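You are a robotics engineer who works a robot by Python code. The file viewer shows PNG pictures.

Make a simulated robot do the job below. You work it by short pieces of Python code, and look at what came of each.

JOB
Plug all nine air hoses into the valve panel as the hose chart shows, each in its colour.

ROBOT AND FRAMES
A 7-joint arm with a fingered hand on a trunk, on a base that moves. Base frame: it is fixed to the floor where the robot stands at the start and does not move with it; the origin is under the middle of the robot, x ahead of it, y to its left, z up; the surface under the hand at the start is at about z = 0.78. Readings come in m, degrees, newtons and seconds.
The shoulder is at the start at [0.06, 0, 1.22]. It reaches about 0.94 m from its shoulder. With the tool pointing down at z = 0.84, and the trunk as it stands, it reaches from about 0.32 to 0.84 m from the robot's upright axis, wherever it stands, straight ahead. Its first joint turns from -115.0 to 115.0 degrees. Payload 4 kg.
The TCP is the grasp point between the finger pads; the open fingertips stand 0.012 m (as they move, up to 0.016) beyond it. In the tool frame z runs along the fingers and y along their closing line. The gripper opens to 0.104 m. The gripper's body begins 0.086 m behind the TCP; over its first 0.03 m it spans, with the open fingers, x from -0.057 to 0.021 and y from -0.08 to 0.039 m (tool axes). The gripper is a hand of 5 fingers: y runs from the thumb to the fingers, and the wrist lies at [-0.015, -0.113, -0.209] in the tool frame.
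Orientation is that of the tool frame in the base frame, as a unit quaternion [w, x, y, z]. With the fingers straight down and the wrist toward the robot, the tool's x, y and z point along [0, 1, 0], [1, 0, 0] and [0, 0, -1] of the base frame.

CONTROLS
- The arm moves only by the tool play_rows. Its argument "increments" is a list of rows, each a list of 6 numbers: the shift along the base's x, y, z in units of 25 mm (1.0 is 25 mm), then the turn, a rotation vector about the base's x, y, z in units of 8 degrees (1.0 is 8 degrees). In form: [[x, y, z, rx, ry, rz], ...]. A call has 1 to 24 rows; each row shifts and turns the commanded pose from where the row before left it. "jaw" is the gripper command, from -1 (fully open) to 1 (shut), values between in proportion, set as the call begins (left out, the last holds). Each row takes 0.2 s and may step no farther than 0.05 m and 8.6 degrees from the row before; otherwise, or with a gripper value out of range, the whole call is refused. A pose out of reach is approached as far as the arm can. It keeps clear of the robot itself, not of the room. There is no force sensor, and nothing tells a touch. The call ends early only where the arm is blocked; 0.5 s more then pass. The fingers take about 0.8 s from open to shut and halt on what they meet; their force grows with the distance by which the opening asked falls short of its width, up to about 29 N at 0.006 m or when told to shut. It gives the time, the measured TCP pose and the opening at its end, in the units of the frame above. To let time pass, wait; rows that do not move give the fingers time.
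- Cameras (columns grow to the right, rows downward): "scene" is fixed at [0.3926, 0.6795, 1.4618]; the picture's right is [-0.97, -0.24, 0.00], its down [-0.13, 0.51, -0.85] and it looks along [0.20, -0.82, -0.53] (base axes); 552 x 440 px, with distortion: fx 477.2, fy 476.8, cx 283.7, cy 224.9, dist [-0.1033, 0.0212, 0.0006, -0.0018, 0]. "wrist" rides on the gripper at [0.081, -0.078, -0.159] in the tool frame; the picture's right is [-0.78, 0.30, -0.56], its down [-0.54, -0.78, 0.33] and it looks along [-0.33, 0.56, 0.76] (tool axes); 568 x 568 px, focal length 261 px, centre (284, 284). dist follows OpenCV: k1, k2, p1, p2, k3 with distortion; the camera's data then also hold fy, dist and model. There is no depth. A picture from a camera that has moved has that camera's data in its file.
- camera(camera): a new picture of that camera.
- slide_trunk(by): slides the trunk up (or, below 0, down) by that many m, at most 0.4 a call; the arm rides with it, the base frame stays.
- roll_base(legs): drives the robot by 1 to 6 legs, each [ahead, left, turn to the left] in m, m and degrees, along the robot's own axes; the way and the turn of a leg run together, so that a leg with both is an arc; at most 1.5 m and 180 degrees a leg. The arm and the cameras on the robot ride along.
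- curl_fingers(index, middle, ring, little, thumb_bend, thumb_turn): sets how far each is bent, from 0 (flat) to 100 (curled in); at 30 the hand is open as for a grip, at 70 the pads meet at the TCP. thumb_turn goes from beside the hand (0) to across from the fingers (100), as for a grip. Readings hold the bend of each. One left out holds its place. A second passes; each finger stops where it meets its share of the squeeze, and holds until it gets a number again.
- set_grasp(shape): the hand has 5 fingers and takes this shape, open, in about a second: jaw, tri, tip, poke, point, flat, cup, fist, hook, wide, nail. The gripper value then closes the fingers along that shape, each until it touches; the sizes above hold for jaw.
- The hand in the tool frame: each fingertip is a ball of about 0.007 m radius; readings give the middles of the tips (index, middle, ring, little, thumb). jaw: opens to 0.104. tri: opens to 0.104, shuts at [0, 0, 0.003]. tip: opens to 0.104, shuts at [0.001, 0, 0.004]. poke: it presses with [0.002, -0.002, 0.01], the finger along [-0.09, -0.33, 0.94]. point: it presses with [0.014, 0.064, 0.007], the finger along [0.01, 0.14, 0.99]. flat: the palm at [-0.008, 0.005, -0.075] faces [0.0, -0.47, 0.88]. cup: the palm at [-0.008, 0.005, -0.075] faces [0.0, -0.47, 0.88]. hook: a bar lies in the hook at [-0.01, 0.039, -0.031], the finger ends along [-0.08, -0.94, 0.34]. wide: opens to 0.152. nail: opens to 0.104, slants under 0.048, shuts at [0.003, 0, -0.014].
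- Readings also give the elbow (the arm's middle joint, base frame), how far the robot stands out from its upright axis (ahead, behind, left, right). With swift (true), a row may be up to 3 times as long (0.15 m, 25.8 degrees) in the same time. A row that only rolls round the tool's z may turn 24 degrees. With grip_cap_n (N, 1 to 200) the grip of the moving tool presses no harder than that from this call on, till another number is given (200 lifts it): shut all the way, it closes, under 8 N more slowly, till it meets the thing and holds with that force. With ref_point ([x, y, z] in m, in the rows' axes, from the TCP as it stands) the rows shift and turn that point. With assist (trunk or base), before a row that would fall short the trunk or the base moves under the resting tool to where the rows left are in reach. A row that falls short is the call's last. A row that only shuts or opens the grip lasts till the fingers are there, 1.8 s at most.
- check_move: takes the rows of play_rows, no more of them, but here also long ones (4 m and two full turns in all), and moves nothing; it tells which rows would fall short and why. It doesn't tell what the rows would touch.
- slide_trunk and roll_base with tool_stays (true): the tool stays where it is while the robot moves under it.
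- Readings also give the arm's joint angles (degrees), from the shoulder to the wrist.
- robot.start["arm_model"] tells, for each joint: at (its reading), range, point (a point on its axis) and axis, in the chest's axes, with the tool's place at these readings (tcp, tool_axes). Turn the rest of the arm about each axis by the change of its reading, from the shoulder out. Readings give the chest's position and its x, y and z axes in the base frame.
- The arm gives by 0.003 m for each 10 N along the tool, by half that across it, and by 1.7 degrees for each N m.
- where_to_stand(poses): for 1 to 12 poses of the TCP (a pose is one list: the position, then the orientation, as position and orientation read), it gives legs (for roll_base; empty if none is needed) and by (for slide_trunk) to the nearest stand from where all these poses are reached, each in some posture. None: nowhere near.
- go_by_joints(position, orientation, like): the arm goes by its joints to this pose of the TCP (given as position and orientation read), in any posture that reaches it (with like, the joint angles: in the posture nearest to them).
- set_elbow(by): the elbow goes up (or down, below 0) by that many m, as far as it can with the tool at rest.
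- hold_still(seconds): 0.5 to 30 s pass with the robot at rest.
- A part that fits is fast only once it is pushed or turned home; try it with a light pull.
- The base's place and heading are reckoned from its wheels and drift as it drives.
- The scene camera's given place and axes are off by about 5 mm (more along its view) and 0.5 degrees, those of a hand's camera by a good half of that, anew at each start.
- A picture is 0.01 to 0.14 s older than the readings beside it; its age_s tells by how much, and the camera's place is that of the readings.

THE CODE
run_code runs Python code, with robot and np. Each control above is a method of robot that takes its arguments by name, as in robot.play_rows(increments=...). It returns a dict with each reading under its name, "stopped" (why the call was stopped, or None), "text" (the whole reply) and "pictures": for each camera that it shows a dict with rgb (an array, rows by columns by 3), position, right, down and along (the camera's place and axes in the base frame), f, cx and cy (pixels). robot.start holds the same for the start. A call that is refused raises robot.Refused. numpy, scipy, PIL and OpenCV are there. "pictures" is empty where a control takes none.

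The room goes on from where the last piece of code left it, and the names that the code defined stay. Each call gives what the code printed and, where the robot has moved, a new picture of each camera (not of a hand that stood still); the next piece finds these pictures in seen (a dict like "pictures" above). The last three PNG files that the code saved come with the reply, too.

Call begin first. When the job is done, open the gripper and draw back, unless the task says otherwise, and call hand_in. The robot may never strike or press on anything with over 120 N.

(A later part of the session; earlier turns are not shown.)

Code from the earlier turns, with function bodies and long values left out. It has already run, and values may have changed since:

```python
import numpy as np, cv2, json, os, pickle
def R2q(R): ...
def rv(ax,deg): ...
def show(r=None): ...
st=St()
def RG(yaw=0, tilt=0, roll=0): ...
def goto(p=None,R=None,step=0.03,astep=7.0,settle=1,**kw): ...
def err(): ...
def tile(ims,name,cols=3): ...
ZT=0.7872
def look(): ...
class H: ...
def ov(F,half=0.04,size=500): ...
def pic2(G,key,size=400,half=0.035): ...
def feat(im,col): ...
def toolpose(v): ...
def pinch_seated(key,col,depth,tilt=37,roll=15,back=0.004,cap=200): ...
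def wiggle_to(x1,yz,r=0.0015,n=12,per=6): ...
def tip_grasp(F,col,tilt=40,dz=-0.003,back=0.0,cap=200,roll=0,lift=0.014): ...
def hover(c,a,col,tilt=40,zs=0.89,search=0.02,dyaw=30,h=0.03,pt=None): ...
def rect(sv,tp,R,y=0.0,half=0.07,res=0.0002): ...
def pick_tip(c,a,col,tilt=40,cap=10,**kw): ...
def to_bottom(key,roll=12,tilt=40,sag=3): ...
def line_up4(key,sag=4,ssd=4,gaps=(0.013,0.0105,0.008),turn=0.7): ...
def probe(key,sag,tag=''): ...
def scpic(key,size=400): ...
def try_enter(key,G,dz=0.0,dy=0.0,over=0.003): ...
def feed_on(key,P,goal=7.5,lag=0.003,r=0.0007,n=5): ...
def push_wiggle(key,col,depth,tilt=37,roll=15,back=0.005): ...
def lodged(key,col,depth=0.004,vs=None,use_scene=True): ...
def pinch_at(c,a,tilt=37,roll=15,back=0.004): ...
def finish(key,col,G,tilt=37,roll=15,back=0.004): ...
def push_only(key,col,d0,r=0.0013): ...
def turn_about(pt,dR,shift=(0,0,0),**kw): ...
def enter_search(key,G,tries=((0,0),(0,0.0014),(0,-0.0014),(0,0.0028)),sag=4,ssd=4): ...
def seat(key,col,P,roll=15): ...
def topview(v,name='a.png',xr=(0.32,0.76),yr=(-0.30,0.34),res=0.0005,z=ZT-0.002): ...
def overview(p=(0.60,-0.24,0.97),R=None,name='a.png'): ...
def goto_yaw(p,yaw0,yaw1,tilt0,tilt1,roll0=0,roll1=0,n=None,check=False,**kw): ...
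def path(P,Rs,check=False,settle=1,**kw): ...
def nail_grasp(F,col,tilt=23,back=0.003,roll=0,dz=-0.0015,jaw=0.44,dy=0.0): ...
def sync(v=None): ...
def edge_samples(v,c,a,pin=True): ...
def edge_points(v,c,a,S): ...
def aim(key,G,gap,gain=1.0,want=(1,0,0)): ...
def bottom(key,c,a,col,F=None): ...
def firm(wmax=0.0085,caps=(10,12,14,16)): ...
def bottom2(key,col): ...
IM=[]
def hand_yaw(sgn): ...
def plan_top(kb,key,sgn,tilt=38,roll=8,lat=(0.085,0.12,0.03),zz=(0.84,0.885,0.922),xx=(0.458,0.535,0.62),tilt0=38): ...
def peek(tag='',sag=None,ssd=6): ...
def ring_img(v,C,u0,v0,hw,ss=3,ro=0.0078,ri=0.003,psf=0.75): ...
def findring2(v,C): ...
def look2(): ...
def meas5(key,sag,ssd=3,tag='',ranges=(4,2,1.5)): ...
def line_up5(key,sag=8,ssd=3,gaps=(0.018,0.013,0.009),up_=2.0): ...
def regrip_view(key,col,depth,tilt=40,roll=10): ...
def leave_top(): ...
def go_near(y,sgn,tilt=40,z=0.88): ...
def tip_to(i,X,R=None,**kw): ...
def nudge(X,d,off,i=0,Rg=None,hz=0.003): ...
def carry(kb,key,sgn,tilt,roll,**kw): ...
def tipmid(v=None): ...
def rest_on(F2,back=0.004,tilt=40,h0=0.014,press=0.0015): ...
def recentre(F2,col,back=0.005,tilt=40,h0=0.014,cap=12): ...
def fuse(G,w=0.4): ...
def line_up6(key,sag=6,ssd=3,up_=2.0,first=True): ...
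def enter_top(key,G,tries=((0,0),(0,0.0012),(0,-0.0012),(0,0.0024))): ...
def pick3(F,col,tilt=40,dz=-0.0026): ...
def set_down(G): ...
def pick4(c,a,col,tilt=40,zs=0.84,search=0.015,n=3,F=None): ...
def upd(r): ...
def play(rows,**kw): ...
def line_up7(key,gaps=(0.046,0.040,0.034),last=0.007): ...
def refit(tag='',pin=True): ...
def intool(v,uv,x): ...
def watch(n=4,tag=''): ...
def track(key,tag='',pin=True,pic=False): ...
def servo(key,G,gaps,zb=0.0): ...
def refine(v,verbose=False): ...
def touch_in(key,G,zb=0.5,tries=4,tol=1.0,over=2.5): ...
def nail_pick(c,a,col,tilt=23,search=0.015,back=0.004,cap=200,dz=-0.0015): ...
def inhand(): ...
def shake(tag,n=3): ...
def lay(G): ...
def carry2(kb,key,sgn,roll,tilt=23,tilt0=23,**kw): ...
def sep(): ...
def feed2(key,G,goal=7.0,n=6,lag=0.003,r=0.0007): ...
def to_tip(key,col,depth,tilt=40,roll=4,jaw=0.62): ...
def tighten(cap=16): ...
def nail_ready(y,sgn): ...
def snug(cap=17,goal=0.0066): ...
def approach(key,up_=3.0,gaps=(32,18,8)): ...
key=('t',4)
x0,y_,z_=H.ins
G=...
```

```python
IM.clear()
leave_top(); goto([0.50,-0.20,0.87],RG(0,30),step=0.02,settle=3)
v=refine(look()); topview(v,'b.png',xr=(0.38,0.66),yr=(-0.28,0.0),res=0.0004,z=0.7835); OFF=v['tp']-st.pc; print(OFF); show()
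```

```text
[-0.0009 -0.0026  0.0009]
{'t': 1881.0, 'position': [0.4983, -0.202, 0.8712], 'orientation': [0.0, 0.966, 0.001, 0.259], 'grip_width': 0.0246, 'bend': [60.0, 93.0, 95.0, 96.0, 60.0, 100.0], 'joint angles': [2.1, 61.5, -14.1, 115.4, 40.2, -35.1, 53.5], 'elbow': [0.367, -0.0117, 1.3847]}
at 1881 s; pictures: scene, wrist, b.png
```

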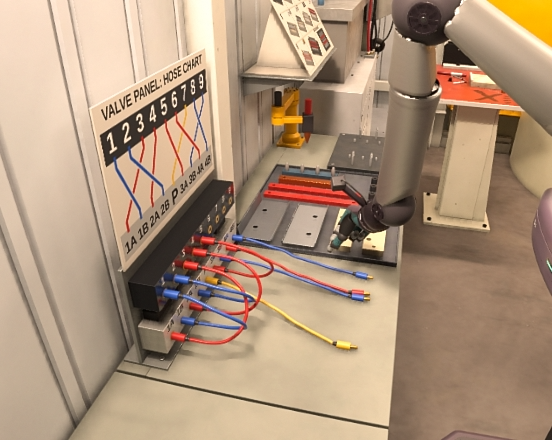

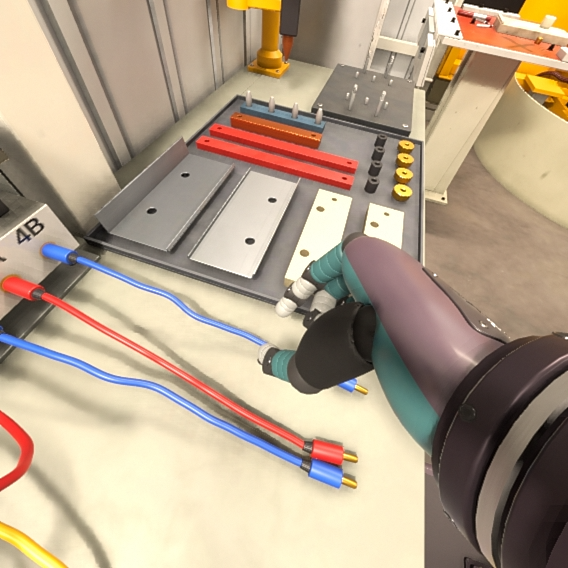

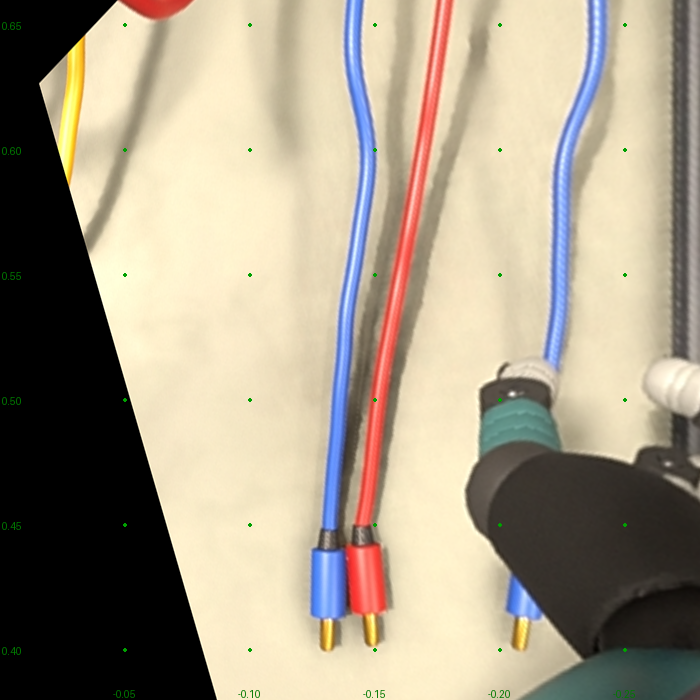

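```python
IM.clear(); off=np.array([-0.0006,-0.0018,0.0008]); Rg=RG(0,30,-8)
def snapw(): IM.append(cv2.resize(look()['rgb'][200:500,150:450],(400,400)))
tip_to(0,np.array([0.555,-0.1495,0.83])-off,Rg,step=0.015,settle=2); snapw()
tip_to(0,np.array([0.555,-0.1485,ZT+0.004])-off,Rg,step=0.004,settle=2); print(err()); snapw()
tip_to(0,np.array([0.51,-0.135,ZT+0.0035])-off,Rg,step=0.004,settle=0)
tip_to(0,np.array([0.475,-0.120,ZT+0.0035])-off,Rg,step=0.004,settle=2); print(err()); snapw()
tile(IM,'a.png',3)
```

```text
(array([-0.3,  0.9,  4.7]), array([ 0.22,  0.02, -0.19]))
(array([ 0.8, -1.2,  4.5]), array([ 0.13, -0.24, -0.31]))
at 1891 s; pictures: scene, wrist, a.png
```

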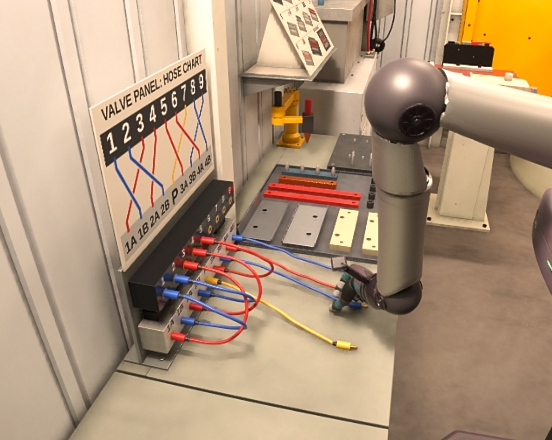

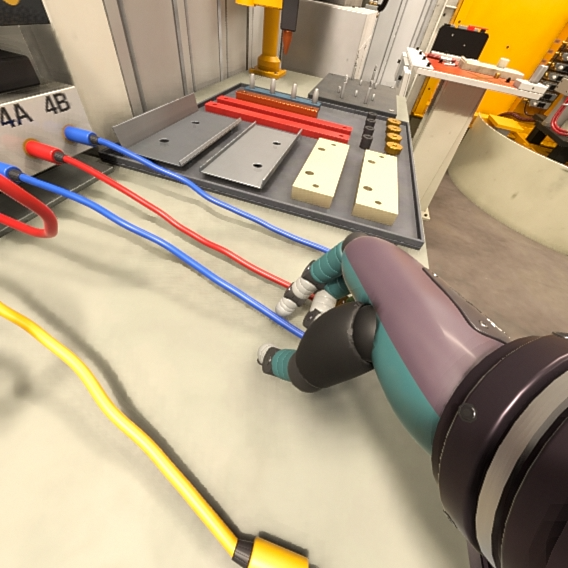

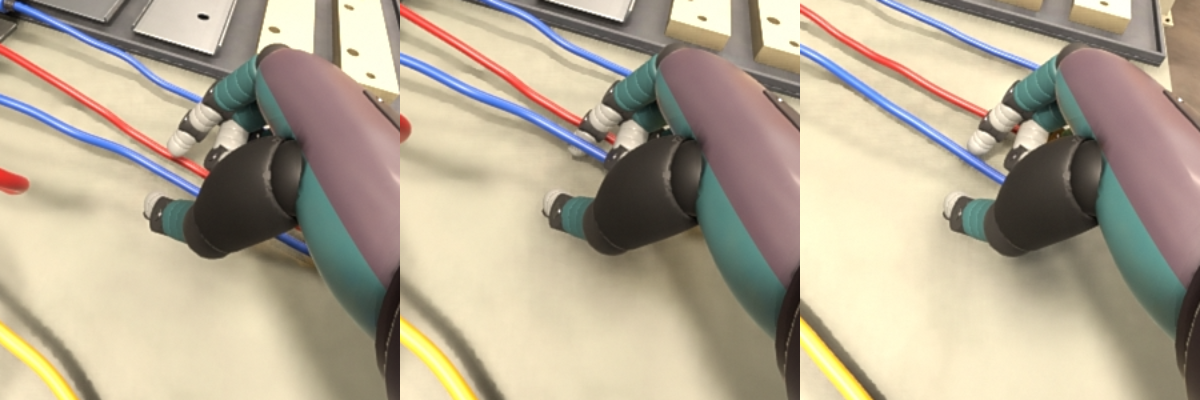

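```python
IM.clear(); Rg=RG(0,32,2)
tip_to(0,np.array([0.475,-0.118,ZT+0.0035])-off,Rg,step=0.004,astep=3,settle=1); print(err())
tip_to(0,np.array([0.478,-0.075,ZT+0.0035])-off,Rg,step=0.003,settle=2); print(err()); snapw()
goto(st.pc+[0,-0.004,0],settle=0); goto(st.pc+[0,0,0.04],step=0.01,settle=0)
goto([0.50,-0.20,0.88],RG(0,30),step=0.02,settle=3)
v=refine(look()); topview(v,'b.png',xr=(0.38,0.66),yr=(-0.28,0.0),res=0.0004,z=0.786); show()
```

```text
(array([-1.3, -1.2,  1.4]), array([-0.22,  0.2 ,  0.04]))
(array([-1.6, -0.9,  2.3]), array([-0.17,  0.31,  0.29]))
{'t': 1900.6, 'position': [0.4996, -0.2008, 0.8814], 'orientation': [0.0, 0.966, 0.001, 0.258], 'grip_width': 0.0238, 'bend': [60.0, 93.0, 95.0, 96.0, 61.0, 100.0], 'joint angles': [-1.3, 60.4, -17.4, 116.2, 40.0, -32.5, 55.8], 'elbow': [0.3636, 0.0063, 1.3917]}
at 1901 s; pictures: scene, wrist, b.png
```

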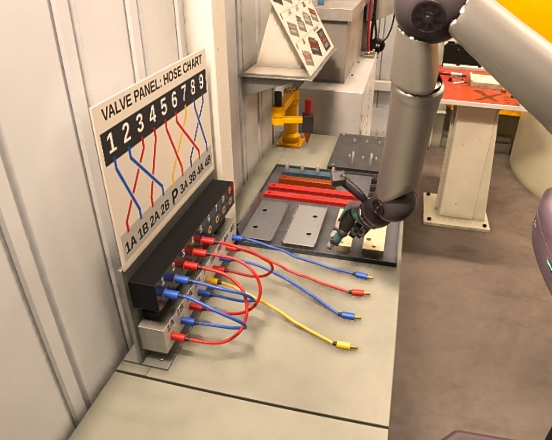

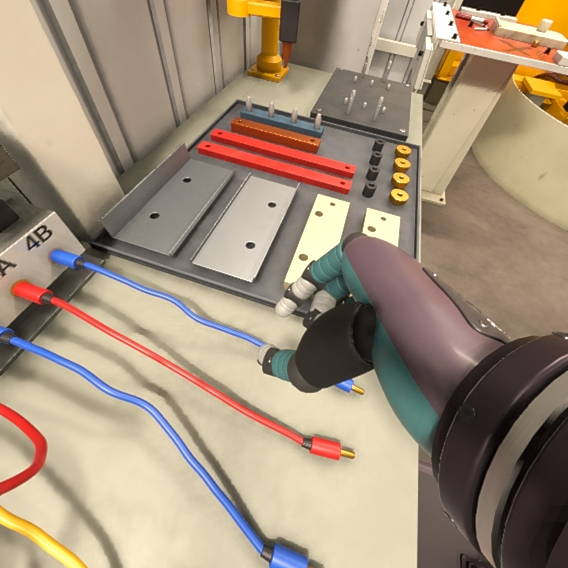

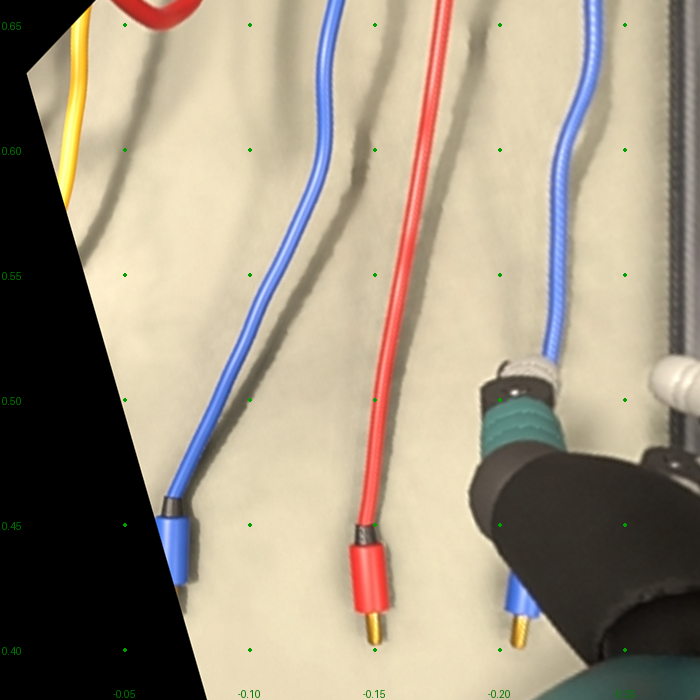

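```python
IM.clear(); key=('t',5)
goto([0.54,-0.12,0.97],RG(0,32),settle=0); upd(robot.set_grasp(shape='nail')); play([[0]*6]*2,jaw=0.44); go_near(-0.147,1,23,z=0.86)
G=nail_pick([0.429,-0.1475,ZT],rv([0,0,1],184)@np.array([1.,0,0]),'R',cap=7)
if G is not None: G=tighten(15); G=snug(17); IM.append(ov(G,size=400))
tile(IM,'a.png',4); show()
```

```text
{'t': 1913.3, 'position': [0.4485, -0.1472, 0.862], 'orientation': [-0.201, 0.0, 0.98, 0.001], 'grip_width': 0.0283, 'bend': [70.0, 93.0, 95.0, 96.0, 50.0, 100.0], 'joint angles': [20.3, 73.3, -13.6, 69.5, -144.3, -80.5, 49.2], 'elbow': [0.3731, -0.117, 1.3173]}
(array([-1.5, -0.2,  2. ]), array([ 0.11,  0.18, -0.02]))
locate 0.92 [ 0.4299 -0.1464  0.7873] [-175.2    0.2] [55] 0.24 off [-0.2 -0.9  1.8]
grasp: touch [-0.5  0.5  2.8] w 0.0074 ct [  6.2  -2.1 -13.3] ang [-174.6    0.5] [54] 0.23 tips [  2.9  10.3 -13. ] [  2.2 -14.3 -15. ] True
 tight (y3.1 p-1.0 ab-1.3) sep 24.7 0.0077 [[2.9, 10.3, -13.0], [1.4, -14.3, -14.7]]
  cap 17 sep 24.7 [0.0072, 0.0072, 0.0072]
  cap 19 sep 24.7 [0.0073, 0.0073, 0.0073]
  cap 21 sep 24.7 [0.0072, 0.0072, 0.0072]
  cap 23 sep 23.1 [0.0072, 0.0072, 0.0072]
  cap 25 sep 22.5 [0.0071, 0.0071, 0.0071]
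 snug (y3.5 p-0.2 ab-0.2)
{'t': 1929.6, 'position': [0.4291, -0.1458, 0.7889], 'orientation': [-0.199, -0.041, 0.979, -0.01], 'grip_width': 0.0071, 'bend': [75.0, 100.0, 100.0, 100.0, 50.0, 100.0], 'joint angles': [17.6, 83.3, -17.4, 65.7, -140.8, -77.5, 42.4], 'elbow': [0.3907, -0.105, 1.2613]}
at 1930 s; pictures: scene, wrist, a.png
```

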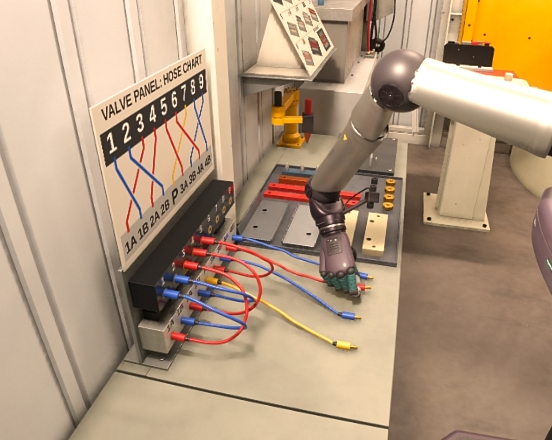

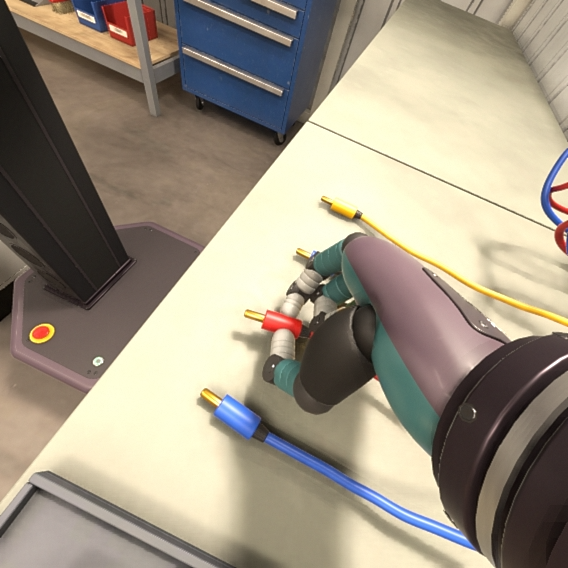

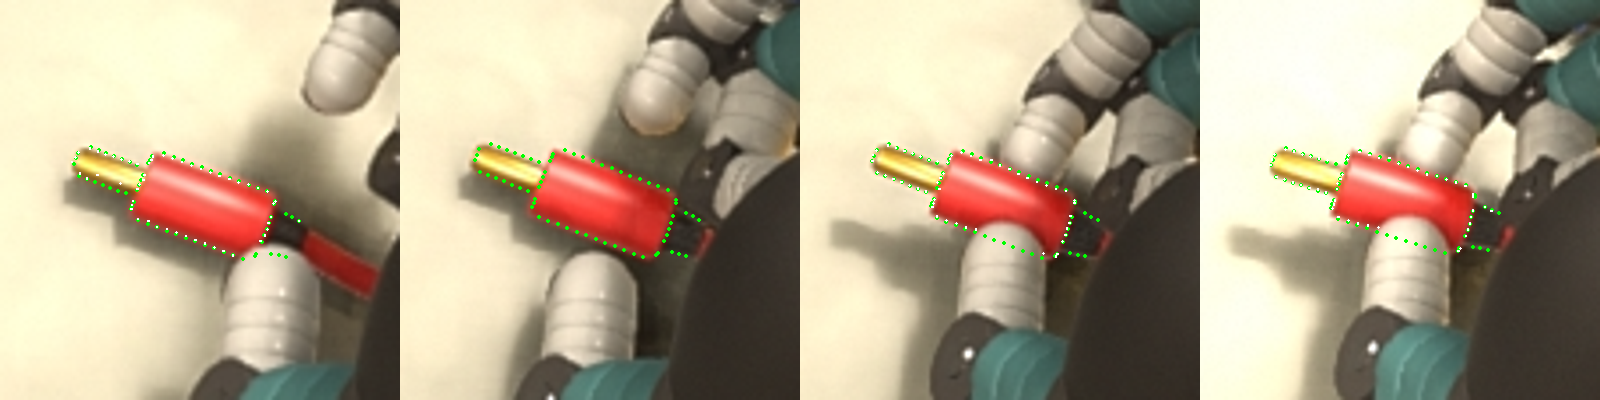

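```python
IM.clear()
G=carry2(7,key,1,35,zz=(0.845,0.905,0.95),xx=(0.455,0.52,0.595),lat=(0.085,0.115,0.015))
if G is not None: G=approach(key)
tile(IM,'a.png',4)
```

```text
start (y3.7 p0.2 ab-0.1)
q12 (y1.7 p0.5 ab-0.7) [54] sep 23.0 [22.6, 69.7, -11.7, 89.3, -113.9, -59.8, 57.3]
q22 (y0.9 p-0.9 ab-0.3) [53] sep 23.0 [23.2, 56.4, -2.8, 108.3, -72.9, -37.8, 58.4]
q30 (y1.2 p0.0 ab-0.2) [56] sep 23.0 [14.7, 48.0, -1.0, 109.3, -36.2, -15.5, 64.6]
q37 (y1.5 p-0.1 ab-0.5) [59] sep 23.0 [9.3, 49.4, -2.0, 97.3, -16.1, 9.1, 81.3]
q44 (y1.1 p0.1 ab-0.7) [55] sep 23.0 [10.4, 56.8, -0.7, 81.9, -3.1, 24.9, 98.5]
start tip [-47.9  -1.8   2.6] ang [-2.2 -1.3] [55] 0.22 rings 4 off [-0.3 -0.6  2.4] ct [  6.6  -2.5 -13.4] tx [4.8 2.8]
aimed tip [-40.3   1.2   0.2] ang [0.1 2.8] [58] 0.22 rings 4 off [-0.8  0.6  2.7] ct [  6.6  -2.4 -13.4] tx [4.8 2.8]
gap 32 tip [-31.7  -0.6  -0.8] ang [-0.   2.7] [55] 0.23 rings 4 off [-0.5  0.1  2. ] ct [  6.6  -2.3 -13.3] tx [4.8 2.8]
    scene says [ 0.1  0.2 -1. ]
gap 18 tip [-18.5   0.8   0.2] ang [0.2 3.1] [54] 0.22 rings 0 off [-0.9  0.8  2.2] ct [  6.4  -2.2 -13.1] tx [4.8 2.8]
    scene says [ 0.   0.  -0.1]
gap 8 tip [-8.3  0.4 -1.3] ang [0.5 0.6] [53] 0.25 rings 0 off [-1.1  1.   2.1] ct [  6.2  -2.2 -13. ] tx [4.8 2.8]
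    scene says [-0.  -0.1  0.4]
at 1947 s; pictures: scene, wrist, a.png
```

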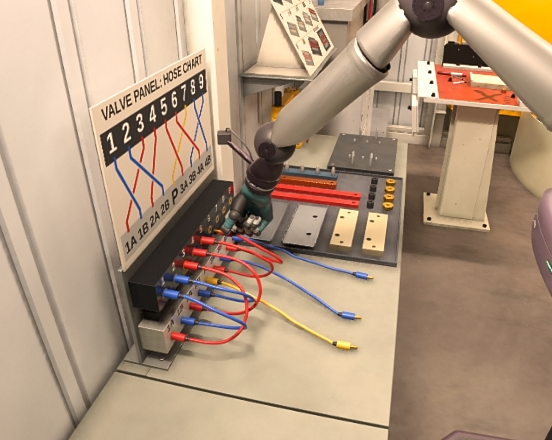

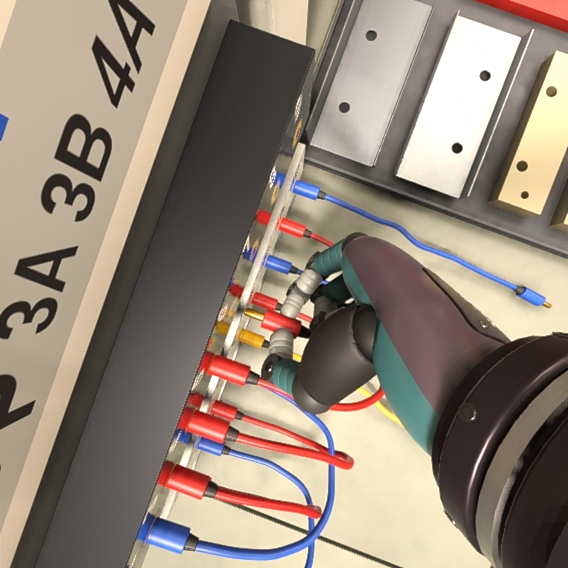

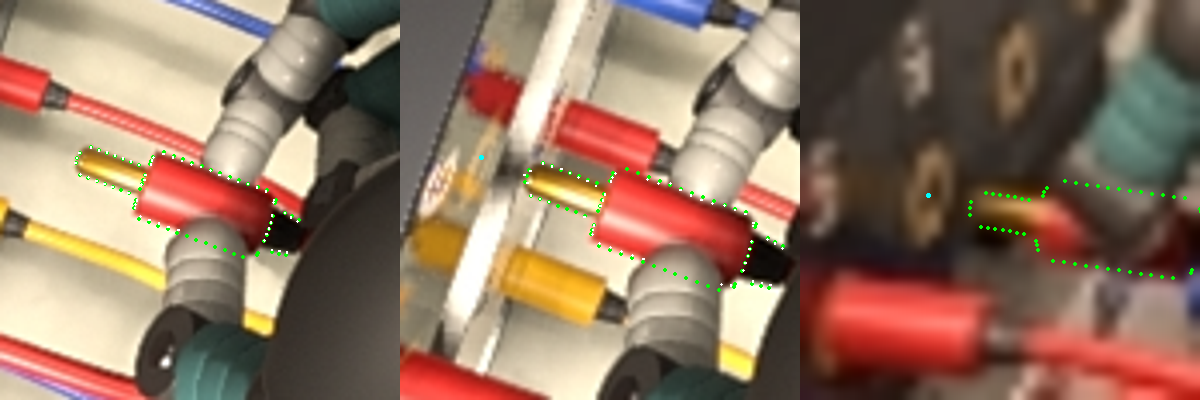

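```python
src='''
def plug_top(key,col,G,roll=14):
    G=touch_in(key,G,zb=0.2,tries=2,tol=0.8,over=3.2); print(G.get('in'))
    if not G.get('in'): return False
    G=feed2(key,G,goal=7.0); x0,y_,z_=H.ins
    for dz in (0.0012,0.002):
        if G['d'][0]>6.2 or not G['ok']: break
        wiggle_to(st.pc[0]+0.0003,(y_,z_+dz),r=0.0007,n=7); G=track(key,'feed+',pin=False)
    if not(G['ok'] and G['d'][0]>5.5): return False
    G=to_tip(key,col,G['d'][0],tilt=40,roll=roll)
    return G['ok'] and finish(key,col,G,tilt=40,roll=roll)
'''
open('lib55.py','w').write(src); exec(src)
IM.clear(); print(plug_top(key,'R',G)); tile(IM,'a.png',4)
```

```text
gap 3 tip [-2.9 -0.2  1.9] ang [0.2 3.4] [53] 0.27 rings 0 off [-1.1  1.   2.3] ct [  6.5  -2.3 -13.1] tx [4.8 2.8]
gap 3 tip [-2.8 -0.3  0.7] ang [0.2 3.9] [52] 0.25 rings 0 off [-1.   0.7  2.5] ct [  6.5  -2.2 -13.1] tx [4.8 2.8]
touch tip [2.6 0.5 2.6] ang [1.2 9.9] [32] 0.21 rings 0 off [-0.6  0.8  2.6] ct [  5.7  -1.9 -12.8] tx [4.8 2.2]
True
level tip [4.3 0.1 2.6] ang [0. 6.] [32] 0.19 rings 0 off [-0.3  0.8  2.7] ct [  5.4  -1.9 -12.9] tx [3.3 3. ]
feed tip [ 6.4 -0.   2.8] ang [0.5 6.6] [32] 0.22 rings 0 off [-0.8  0.7  2.5] ct [  4.9  -1.8 -13.3] tx [3.3 2.4]
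feed tip [ 8.2 -1.   6.7] ang [-1.5 13.2] [32] 0.22 rings 0 off [-1.2  0.9  2.4] ct [  5.9  -2.2 -14. ] tx [3.3 2.4]
lodged depth 7.8 [0.5 3.4] [43] 0.27 [0.2 0.1 0.4 0.5 0.9 0.1] (-0.2, 0.26)
lodged depth 7.4 [-0.   2.7] [43] 0.23 [0.2 0.1 0.4 0.4 0.9 0.1] (0.3, 0.21)
  pinch err [ 0.7 -0.1  0.1]
levelled depth 7.5 ang [2.7 0.1] [36] rms 0.24 rings 3 off [-0.9 -0.9  2.2] ct [3.5 0.7 4.8] w 0.0075
push 12.0 depth 8.5 ang [3.  1.3] [35] rms 0.24 rings 3 off [-3.2 -1.1  2. ] ct [2.5 0.6 4.2] w 0.0075
push 15.0 depth 9.6 ang [ 2.7 -0. ] [35] rms 0.23 rings 3 off [-5.1 -0.9  2.3] ct [2.7 0.6 4.2] w 0.0074
push 18.1 depth 13.5 ang [1.5 0.6] [35] rms 0.23 rings 3 off [-4.7 -0.2  1.8] ct [3.  0.5 4.2] w 0.0074
pull: depth 14.6 ang [-1.2  0.7] [31] rms 0.19 rings 3 tool-cmd [2.5 0.7 1.9] ct [5.3 0.8 6. ] w 0.0074
free: depth 14.2 ang [ 0.2 -0.9] [43] rms 0.25 rings 3 tool-cmd [-0.3 -0.6  2.2] ct [ 9.  -0.1 31.4] w 0.025
True
at 1986 s; pictures: scene, wrist, a.png
```

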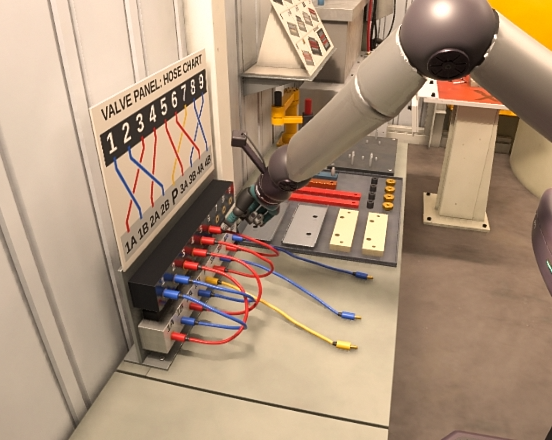

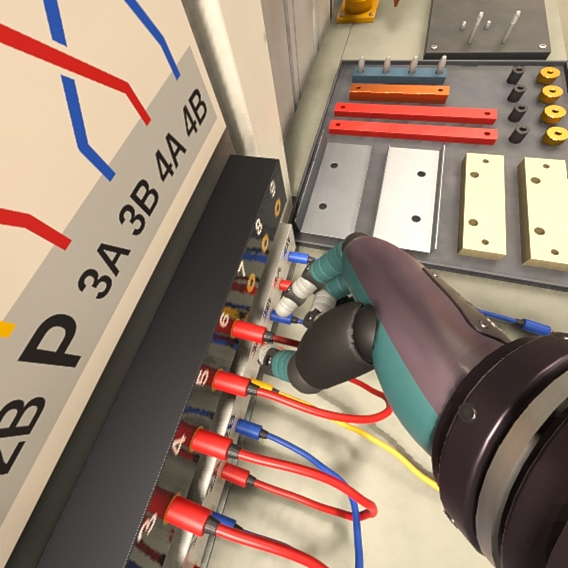

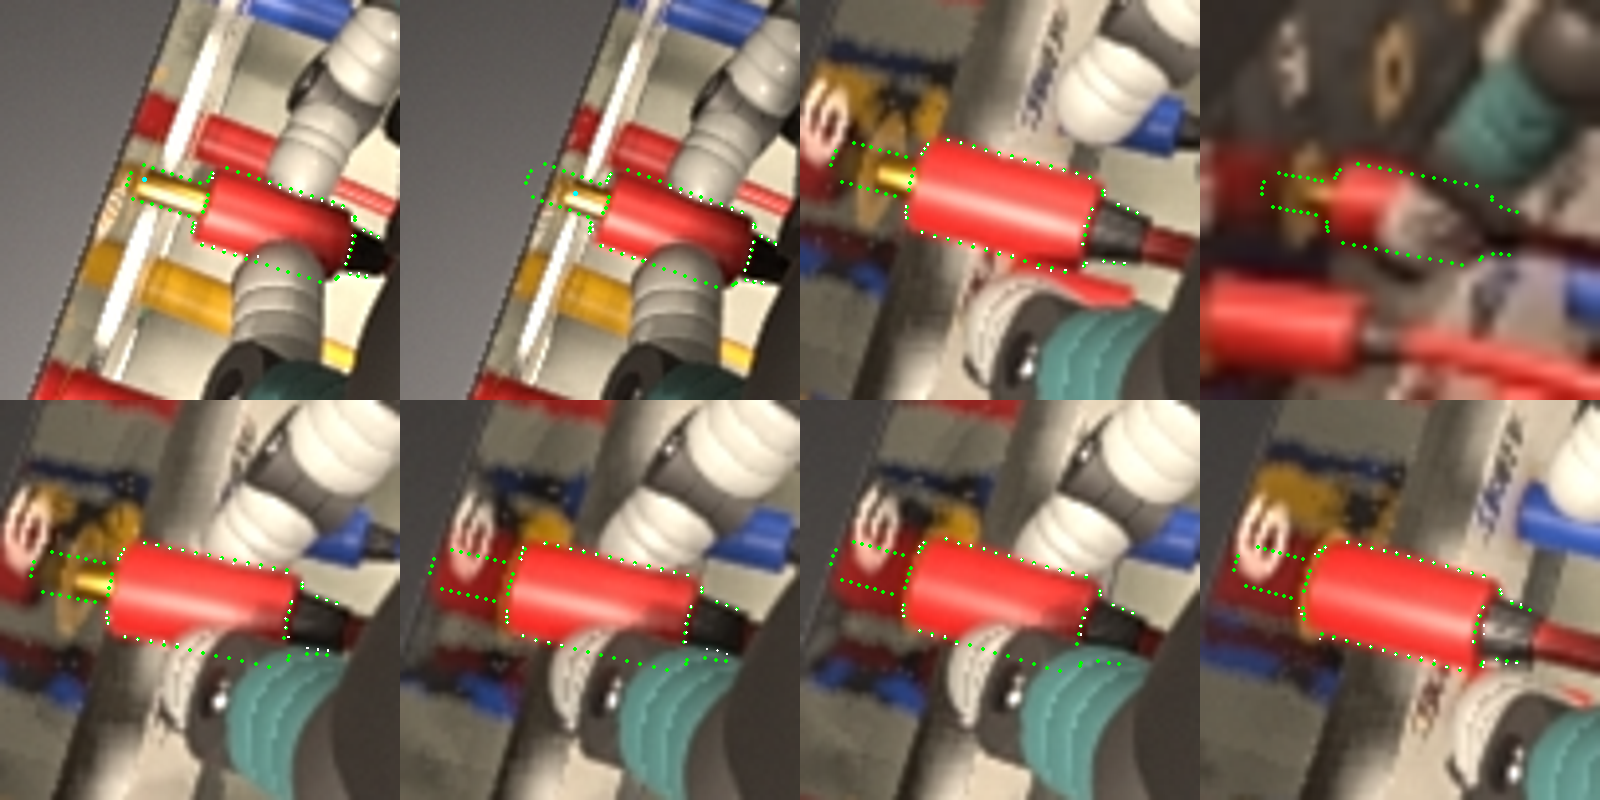

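```python
IM.clear(); key=('t',6)
leave_top(); goto([0.49,-0.04,1.0],RG(0,25),settle=1); show()
upd(robot.set_grasp(shape='nail')); play([[0]*6]*2,jaw=0.44)
goto_yaw([0.47,0.0,0.98],0,-90,25,25,settle=0); show()
goto_yaw([0.45,0.025,0.87],-90,-185,25,23,settle=2); show(); print(err())
v=look(); topview(v,'b.png',xr=(0.38,0.62),yr=(-0.14,0.14),res=0.0005)
```

```text
{'t': 1989.8, 'position': [0.4886, -0.0414, 1.0025], 'orientation': [-0.001, 0.976, 0.0, 0.216], 'grip_width': 0.025, 'bend': [60.0, 93.0, 95.0, 96.0, 60.0, 100.0], 'joint angles': [-59.8, 53.3, -56.6, 122.9, -3.8, 12.6, 122.8], 'elbow': [0.202, 0.2429, 1.4295]}
{'t': 1996.3, 'position': [0.4697, 0.0002, 0.9825], 'orientation': [-0.156, -0.689, 0.691, -0.153], 'grip_width': 0.0288, 'bend': [70.0, 93.0, 95.0, 96.0, 50.0, 100.0], 'joint angles': [-45.2, 73.7, -59.9, 80.6, 32.3, 92.8, 170.1], 'elbow': [0.2938, 0.2375, 1.317]}
STOPPED out of reach, approached as far as the arm can: row 4 (row 4: joint 6, 7 at its end (1 is at the shoulder); short by 0.003 m and 3.0 degrees)
{'t': 1997.7, 'position': [0.4649, 0.0065, 0.9592], 'orientation': [-0.173, -0.553, 0.806, -0.12], 'grip_width': 0.0288, 'bend': [70.0, 93.0, 95.0, 96.0, 50.0, 100.0], 'joint angles': [-44.1, 94.6, -83.2, 76.0, 63.9, 114.8, 172.2], 'elbow': [0.3095, 0.2433, 1.1907]}
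(array([0., 0., 0.]), array([0., 0., 0.]))
at 1998 s; pictures: scene, wrist, b.png
```

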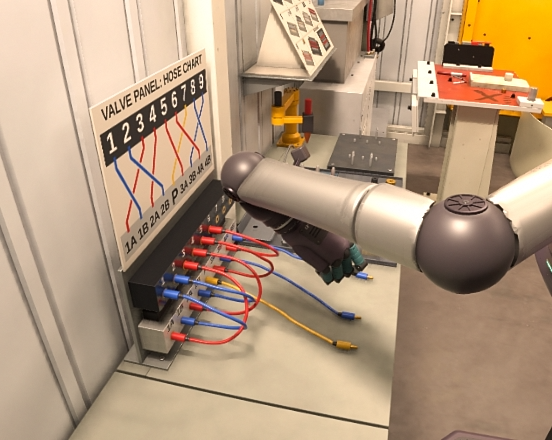

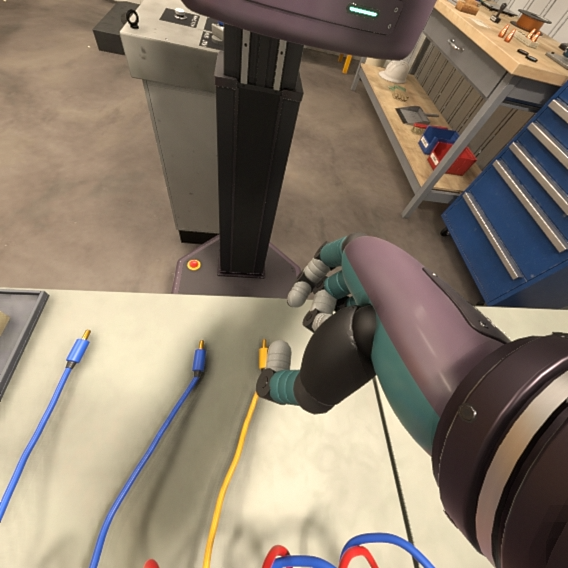

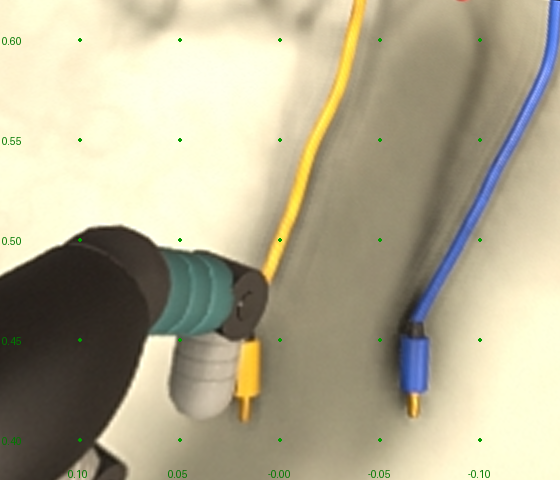

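```python
sync(look()); y0=hand_yaw(-1); print(y0)
goto_yaw([0.48,-0.04,1.02],y0,0,25,25,settle=1); show()
Rg=RG(0,25); p=[0.50,-0.02,1.02]
r=upd(robot.go_by_joints(position=p,orientation=R2q(Rg),like=[5,45,15,118,90,-35,0])); st.pc=np.array(p); st.Rc=Rg; show(); print(err())
r=goto_yaw([0.48,0.0,0.97],0,-90,25,25,settle=0); show()
if not r['stopped']: goto_yaw([0.455,0.018,0.86],-90,-182,25,23,settle=2); show(); print(err())
```

```text
sync [-0.9 -0.6 -0.3] [-0.02  0.1   0.07]
-110.99586569262225
{'t': 2002.1, 'position': [0.4789, -0.0402, 1.0198], 'orientation': [0.001, 0.977, -0.002, 0.214], 'grip_width': 0.0288, 'bend': [70.0, 93.0, 95.0, 96.0, 50.0, 100.0], 'joint angles': [-72.9, 73.2, -78.3, 124.5, 64.6, 29.6, 62.2], 'elbow': [0.1614, 0.3205, 1.3178]}
{'t': 2005.2, 'position': [0.5006, -0.0199, 1.021], 'orientation': [0.0, 0.976, 0.001, 0.216], 'grip_width': 0.0288, 'bend': [70.0, 93.0, 95.0, 96.0, 50.0, 100.0], 'joint angles': [-8.2, 32.8, 8.4, 120.2, 102.1, -47.9, -0.7], 'elbow': [0.2496, 0.0285, 1.5115]}
(array([0.6, 0.1, 1. ]), array([-0.02,  0.04,  0.11]))
{'t': 2008.8, 'position': [0.4801, -0.0002, 0.9719], 'orientation': [-0.157, -0.69, 0.69, -0.153], 'grip_width': 0.0288, 'bend': [70.0, 93.0, 95.0, 96.0, 50.0, 100.0], 'joint angles': [2.8, 60.4, 21.9, 77.3, 152.2, -91.0, 36.1], 'elbow': [0.366, -0.0138, 1.3918]}
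{'t': 2012.9, 'position': [0.4547, 0.0163, 0.8614], 'orientation': [-0.202, 0.019, 0.979, 0.003], 'grip_width': 0.0288, 'bend': [70.0, 93.0, 95.0, 96.0, 50.0, 100.0], 'joint angles': [49.1, 90.1, 60.2, 82.8, 142.3, -64.2, 109.1], 'elbow': [0.2898, -0.2664, 1.2185]}
(array([-0.3, -1.7,  1.4]), array([-0.09,  0.32, -0.2 ]))
at 2013 s; pictures: scene, wrist
```

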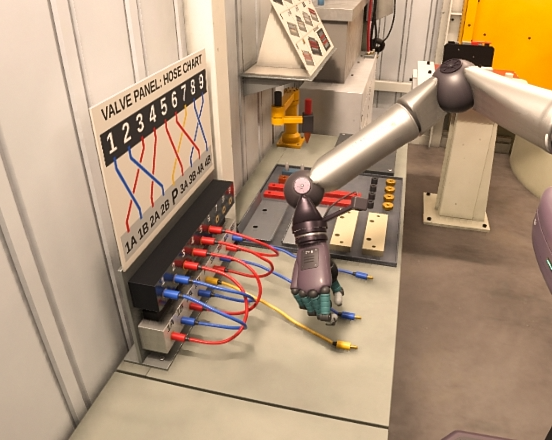

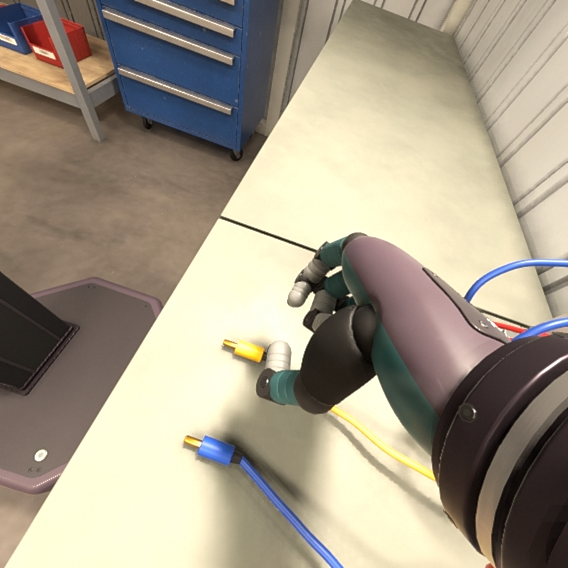

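```python
IM.clear()
G=nail_pick([0.436,0.017,ZT],rv([0,0,1],181)@np.array([1.,0,0]),'Y',cap=7)
if G is not None:
    G=tighten(15); G=snug(17); IM.append(ov(G,size=400))
    if G['ok'] and abs(G['above'])<2:
        G=carry2(4,key,-1,31,zz=(0.84,0.895,0.945),xx=(0.448,0.515,0.595),lat=(0.025,0.11,0.04))
tile(IM,'a.png',5); show()
```

```text
locate 0.83 [0.4395 0.0157 0.7874] [179.4   0.1] [49] 0.21 off [ 0.  -2.1  0.1]
grasp: touch [-0.2  1.3  1.6] w 0.0101 ct [  8.4  -5.7 -15. ] ang [-179.3   -2.7] [33] 0.32 tips [  4.4   6.8 -14. ] [  2.  -18.6 -15.3] True
 tight (y2.7 p-0.7 ab-0.3) sep 23.8 0.0065 [[3.7, 6.8, -13.0], [2.1, -16.9, -15.0]]
  cap 17 sep 22.8 [0.0062, 0.0062, 0.0062]
 snug (y5.6 p0.2 ab-0.4)
start (y6.2 p1.1 ab-0.3)
q12 (y4.8 p2.0 ab-0.2) [59] sep 23.5 [38.9, 92.4, 54.9, 68.7, 130.2, -90.0, 70.8]
q22 (y4.4 p0.7 ab-0.4) [57] sep 23.5 [33.4, 84.4, 51.6, 67.6, 112.1, -100.4, 34.8]
q30 (y2.4 p1.8 ab0.6) [56] sep 22.8 [35.5, 74.7, 51.8, 79.3, 97.2, -89.9, 13.0]
q37 (y2.2 p1.9 ab0.5) [57] sep 22.8 [44.9, 72.7, 56.4, 86.7, 86.2, -70.8, -7.9]
q44 (y2.3 p1.5 ab0.6) [55] sep 22.8 [48.4, 78.8, 62.3, 79.2, 91.0, -57.9, -40.6]
{'t': 2036.0, 'position': [0.6608, -0.1351, 0.9202], 'orientation': [-0.252, 0.948, -0.099, 0.17], 'grip_width': 0.0059, 'bend': [75.0, 100.0, 100.0, 100.0, 50.0, 100.0], 'joint angles': [48.4, 78.8, 62.3, 79.2, 91.0, -57.9, -40.6], 'elbow': [0.2898, -0.2562, 1.2888]}
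at 2036 s; pictures: scene, wrist, a.png
```

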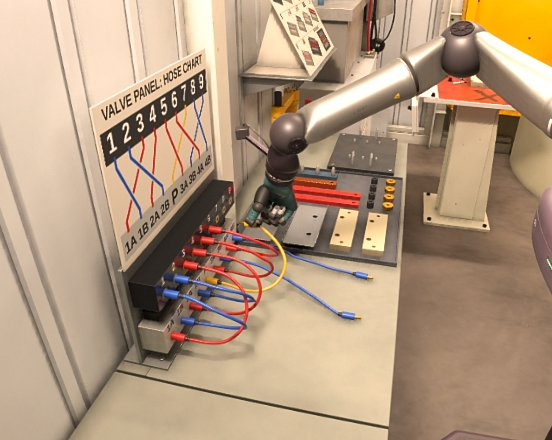

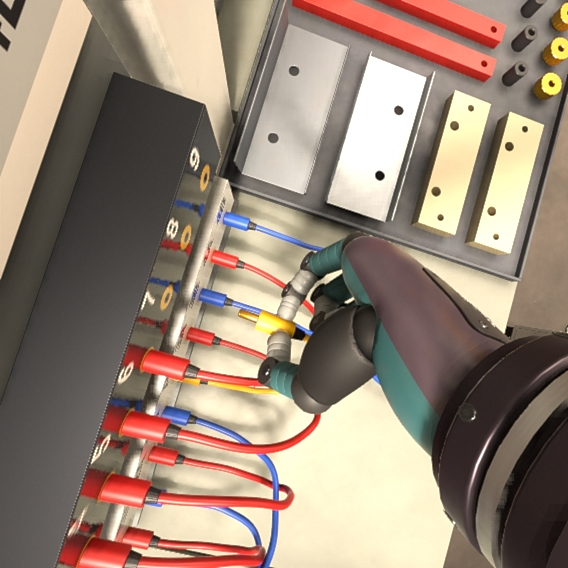

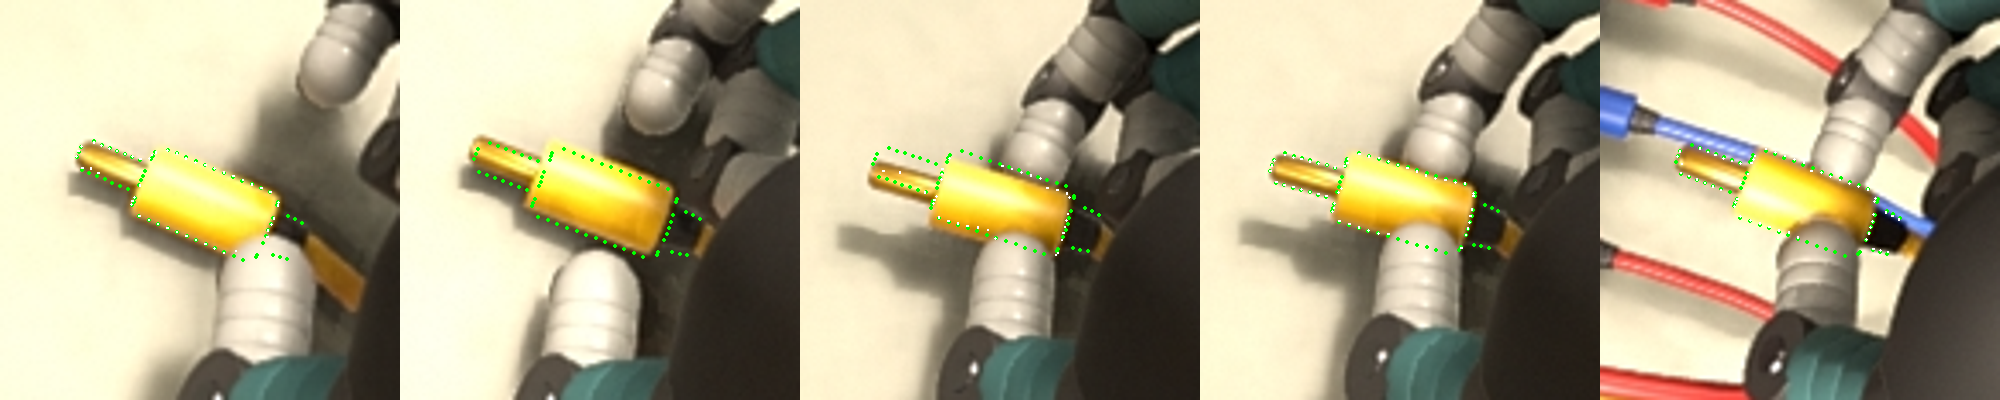

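```python
IM.clear(); V_A=refine(look())
G=approach(key); tile(IM,'a.png',2)
```

```text
start tip [-47.3  -4.   -1. ] ang [-3.8 -0.6] [56] 0.24 rings 3 off [-0.2 -2.  -0.4] ct [  9.4  -4.9 -11.8] tx [4.9 3.3]
aimed tip [-40.6   1.   -0.1] ang [0.9 7.4] [56] 0.21 rings 3 off [-0.3 -1.8 -0.2] ct [ 8.4 -4.1 -9.8] tx [6.1 3.2]
gap 32 tip [-31.6  -0.1   0.3] ang [0.9 7.3] [56] 0.22 rings 3 off [ 0.1 -2.   0.2] ct [ 8.4 -4.1 -9.7] tx [6.1 3.2]
    scene says [ 0.1  0.1 -1. ]
gap 18 tip [-18.6   0.7  -0.9] ang [1.1 4.4] [57] 0.21 rings 0 off [-0.4 -1.5  0.5] ct [ 8.2 -4.2 -9.8] tx [6.1 3.2]
    scene says [ 0.   0.  -0.1]
gap 8 tip [-7.9 -0.1  0.8] ang [1.1 4.9] [55] 0.23 rings 0 off [-0.3 -1.4  0.6] ct [  8.3  -4.2 -10. ] tx [6.1 3.2]
    scene says [ 0.1  0.1 -1. ]
at 2041 s; pictures: scene, wrist, a.png
```

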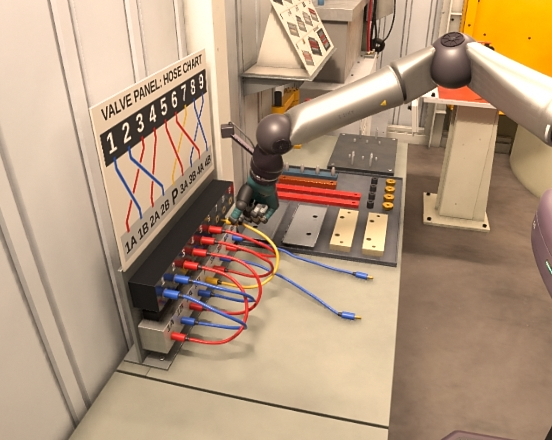

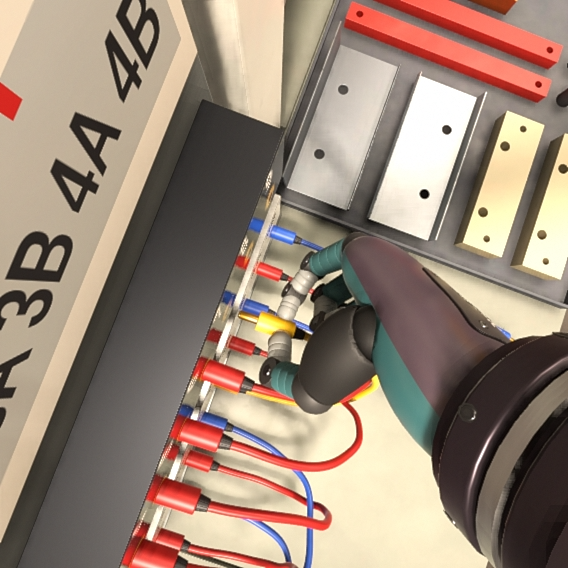

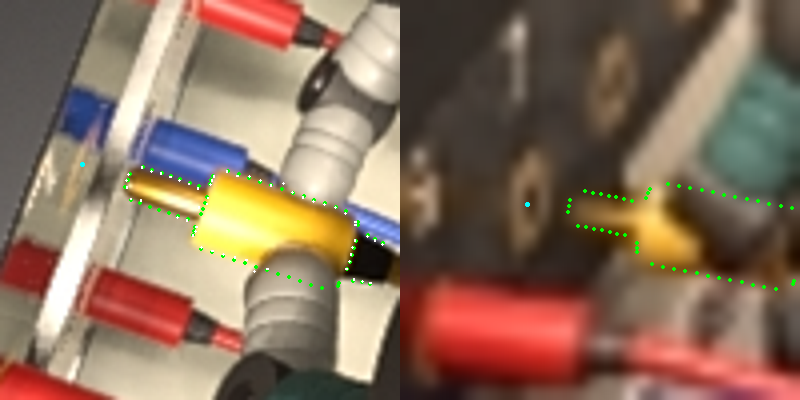

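```python
src=open('lib55.py').read().replace('roll=14):','roll=14,zb=0.2):').replace('zb=0.2,tries','zb=zb,tries'); open('lib55.py','w').write(src); exec(src)
V_B=G['v']
IM.clear(); print(plug_top(key,'Y',G,zb=0.9)); tile(IM,'a.png',4)
```

```text
gap 3 tip [-2.8  0.2  0.7] ang [1. 5.] [55] 0.23 rings 0 off [-0.1 -1.3  0.7] ct [ 8.2 -4.1 -9.7] tx [6.1 3.2]
touch tip [2.6 0.1 0.7] ang [1.6 5.2] [38] 0.2 rings 0 off [-0.4 -1.5  0.7] ct [ 7.7 -4.  -9.6] tx [6.1 3.2]
True
level tip [5.  0.8 2.7] ang [4.9 5.1] [38] 0.19 rings 0 off [-0.7 -1.3 -0. ] ct [  9.7  -3.3 -10.9] tx [8.9 4.3]
feed tip [ 5.3  0.1 -0.6] ang [0.5 5.9] [38] 0.16 rings 0 off [-1.1 -1.  -0.1] ct [ 5.3 -2.3 -8.7] tx [2.6 1.9]
feed tip [ 5.6  0.3 -0.5] ang [0.7 5.7] [38] 0.17 rings 0 off [-1.6 -0.9  0.1] ct [ 5.4 -2.3 -8.7] tx [2.6 1.9]
feed tip [ 6.2  0.8 -0.3] ang [0.7 5.3] [37] 0.17 rings 0 off [-1.7 -0.4 -0.3] ct [ 5.7 -2.7 -9.4] tx [4.  1.9]
feed tip [6.7 1.4 0. ] ang [1.5 5.5] [38] 0.17 rings 0 off [-1.6 -0.2  0.3] ct [ 5.3 -2.5 -9.2] tx [2.5 1.9]
feed tip [7.3 1.1 0.6] ang [1.8 3.9] [38] 0.18 rings 0 off [-1.5 -0.4  0.3] ct [  5.6  -3.  -10.4] tx [2.5 0.2]
lodged depth 7.9 [2.6 6. ] [43] 0.25 [0.2 0.1 0.4 0.5 1.  0.1] (0.5, 0.17)
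lodged depth 7.8 [2.3 5.2] [45] 0.22 [0.2 0.1 0.4 0.4 1.  0.1] (0.5, 0.18)
  pinch err [ 0.3 -0.1  0.1]
levelled depth 8.1 ang [3.9 1.8] [39] rms 0.26 rings 2 off [ 0.1 -0.9  0.4] ct [3.3 1.4 5.9] w 0.0071
push 12.6 depth 8.6 ang [3.7 1.8] [39] rms 0.24 rings 2 off [-3.1 -0.5  0.3] ct [2.8 1.4 5.2] w 0.0067
push 15.1 depth 10.0 ang [2.7 1.3] [36] rms 0.21 rings 2 off [-3.7 -0.5 -0.7] ct [3.2 1.  4. ] w 0.0067
push 18.5 depth 14.3 ang [2.6 0.9] [37] rms 0.22 rings 3 off [-3.1 -0.2  0.1] ct [3.  1.1 4.5] w 0.0067
pull: depth 14.7 ang [2.  1.7] [37] rms 0.25 rings 3 tool-cmd [2.2 0.6 0.1] ct [4.6 1.6 6.2] w 0.0066
free: depth 14.1 ang [ 0.6 -0.4] [43] rms 0.18 rings 2 tool-cmd [0.3 0.  1.4] ct [ 6.8  1.  31.4] w 0.0265
True
at 2085 s; pictures: scene, wrist, a.png
```

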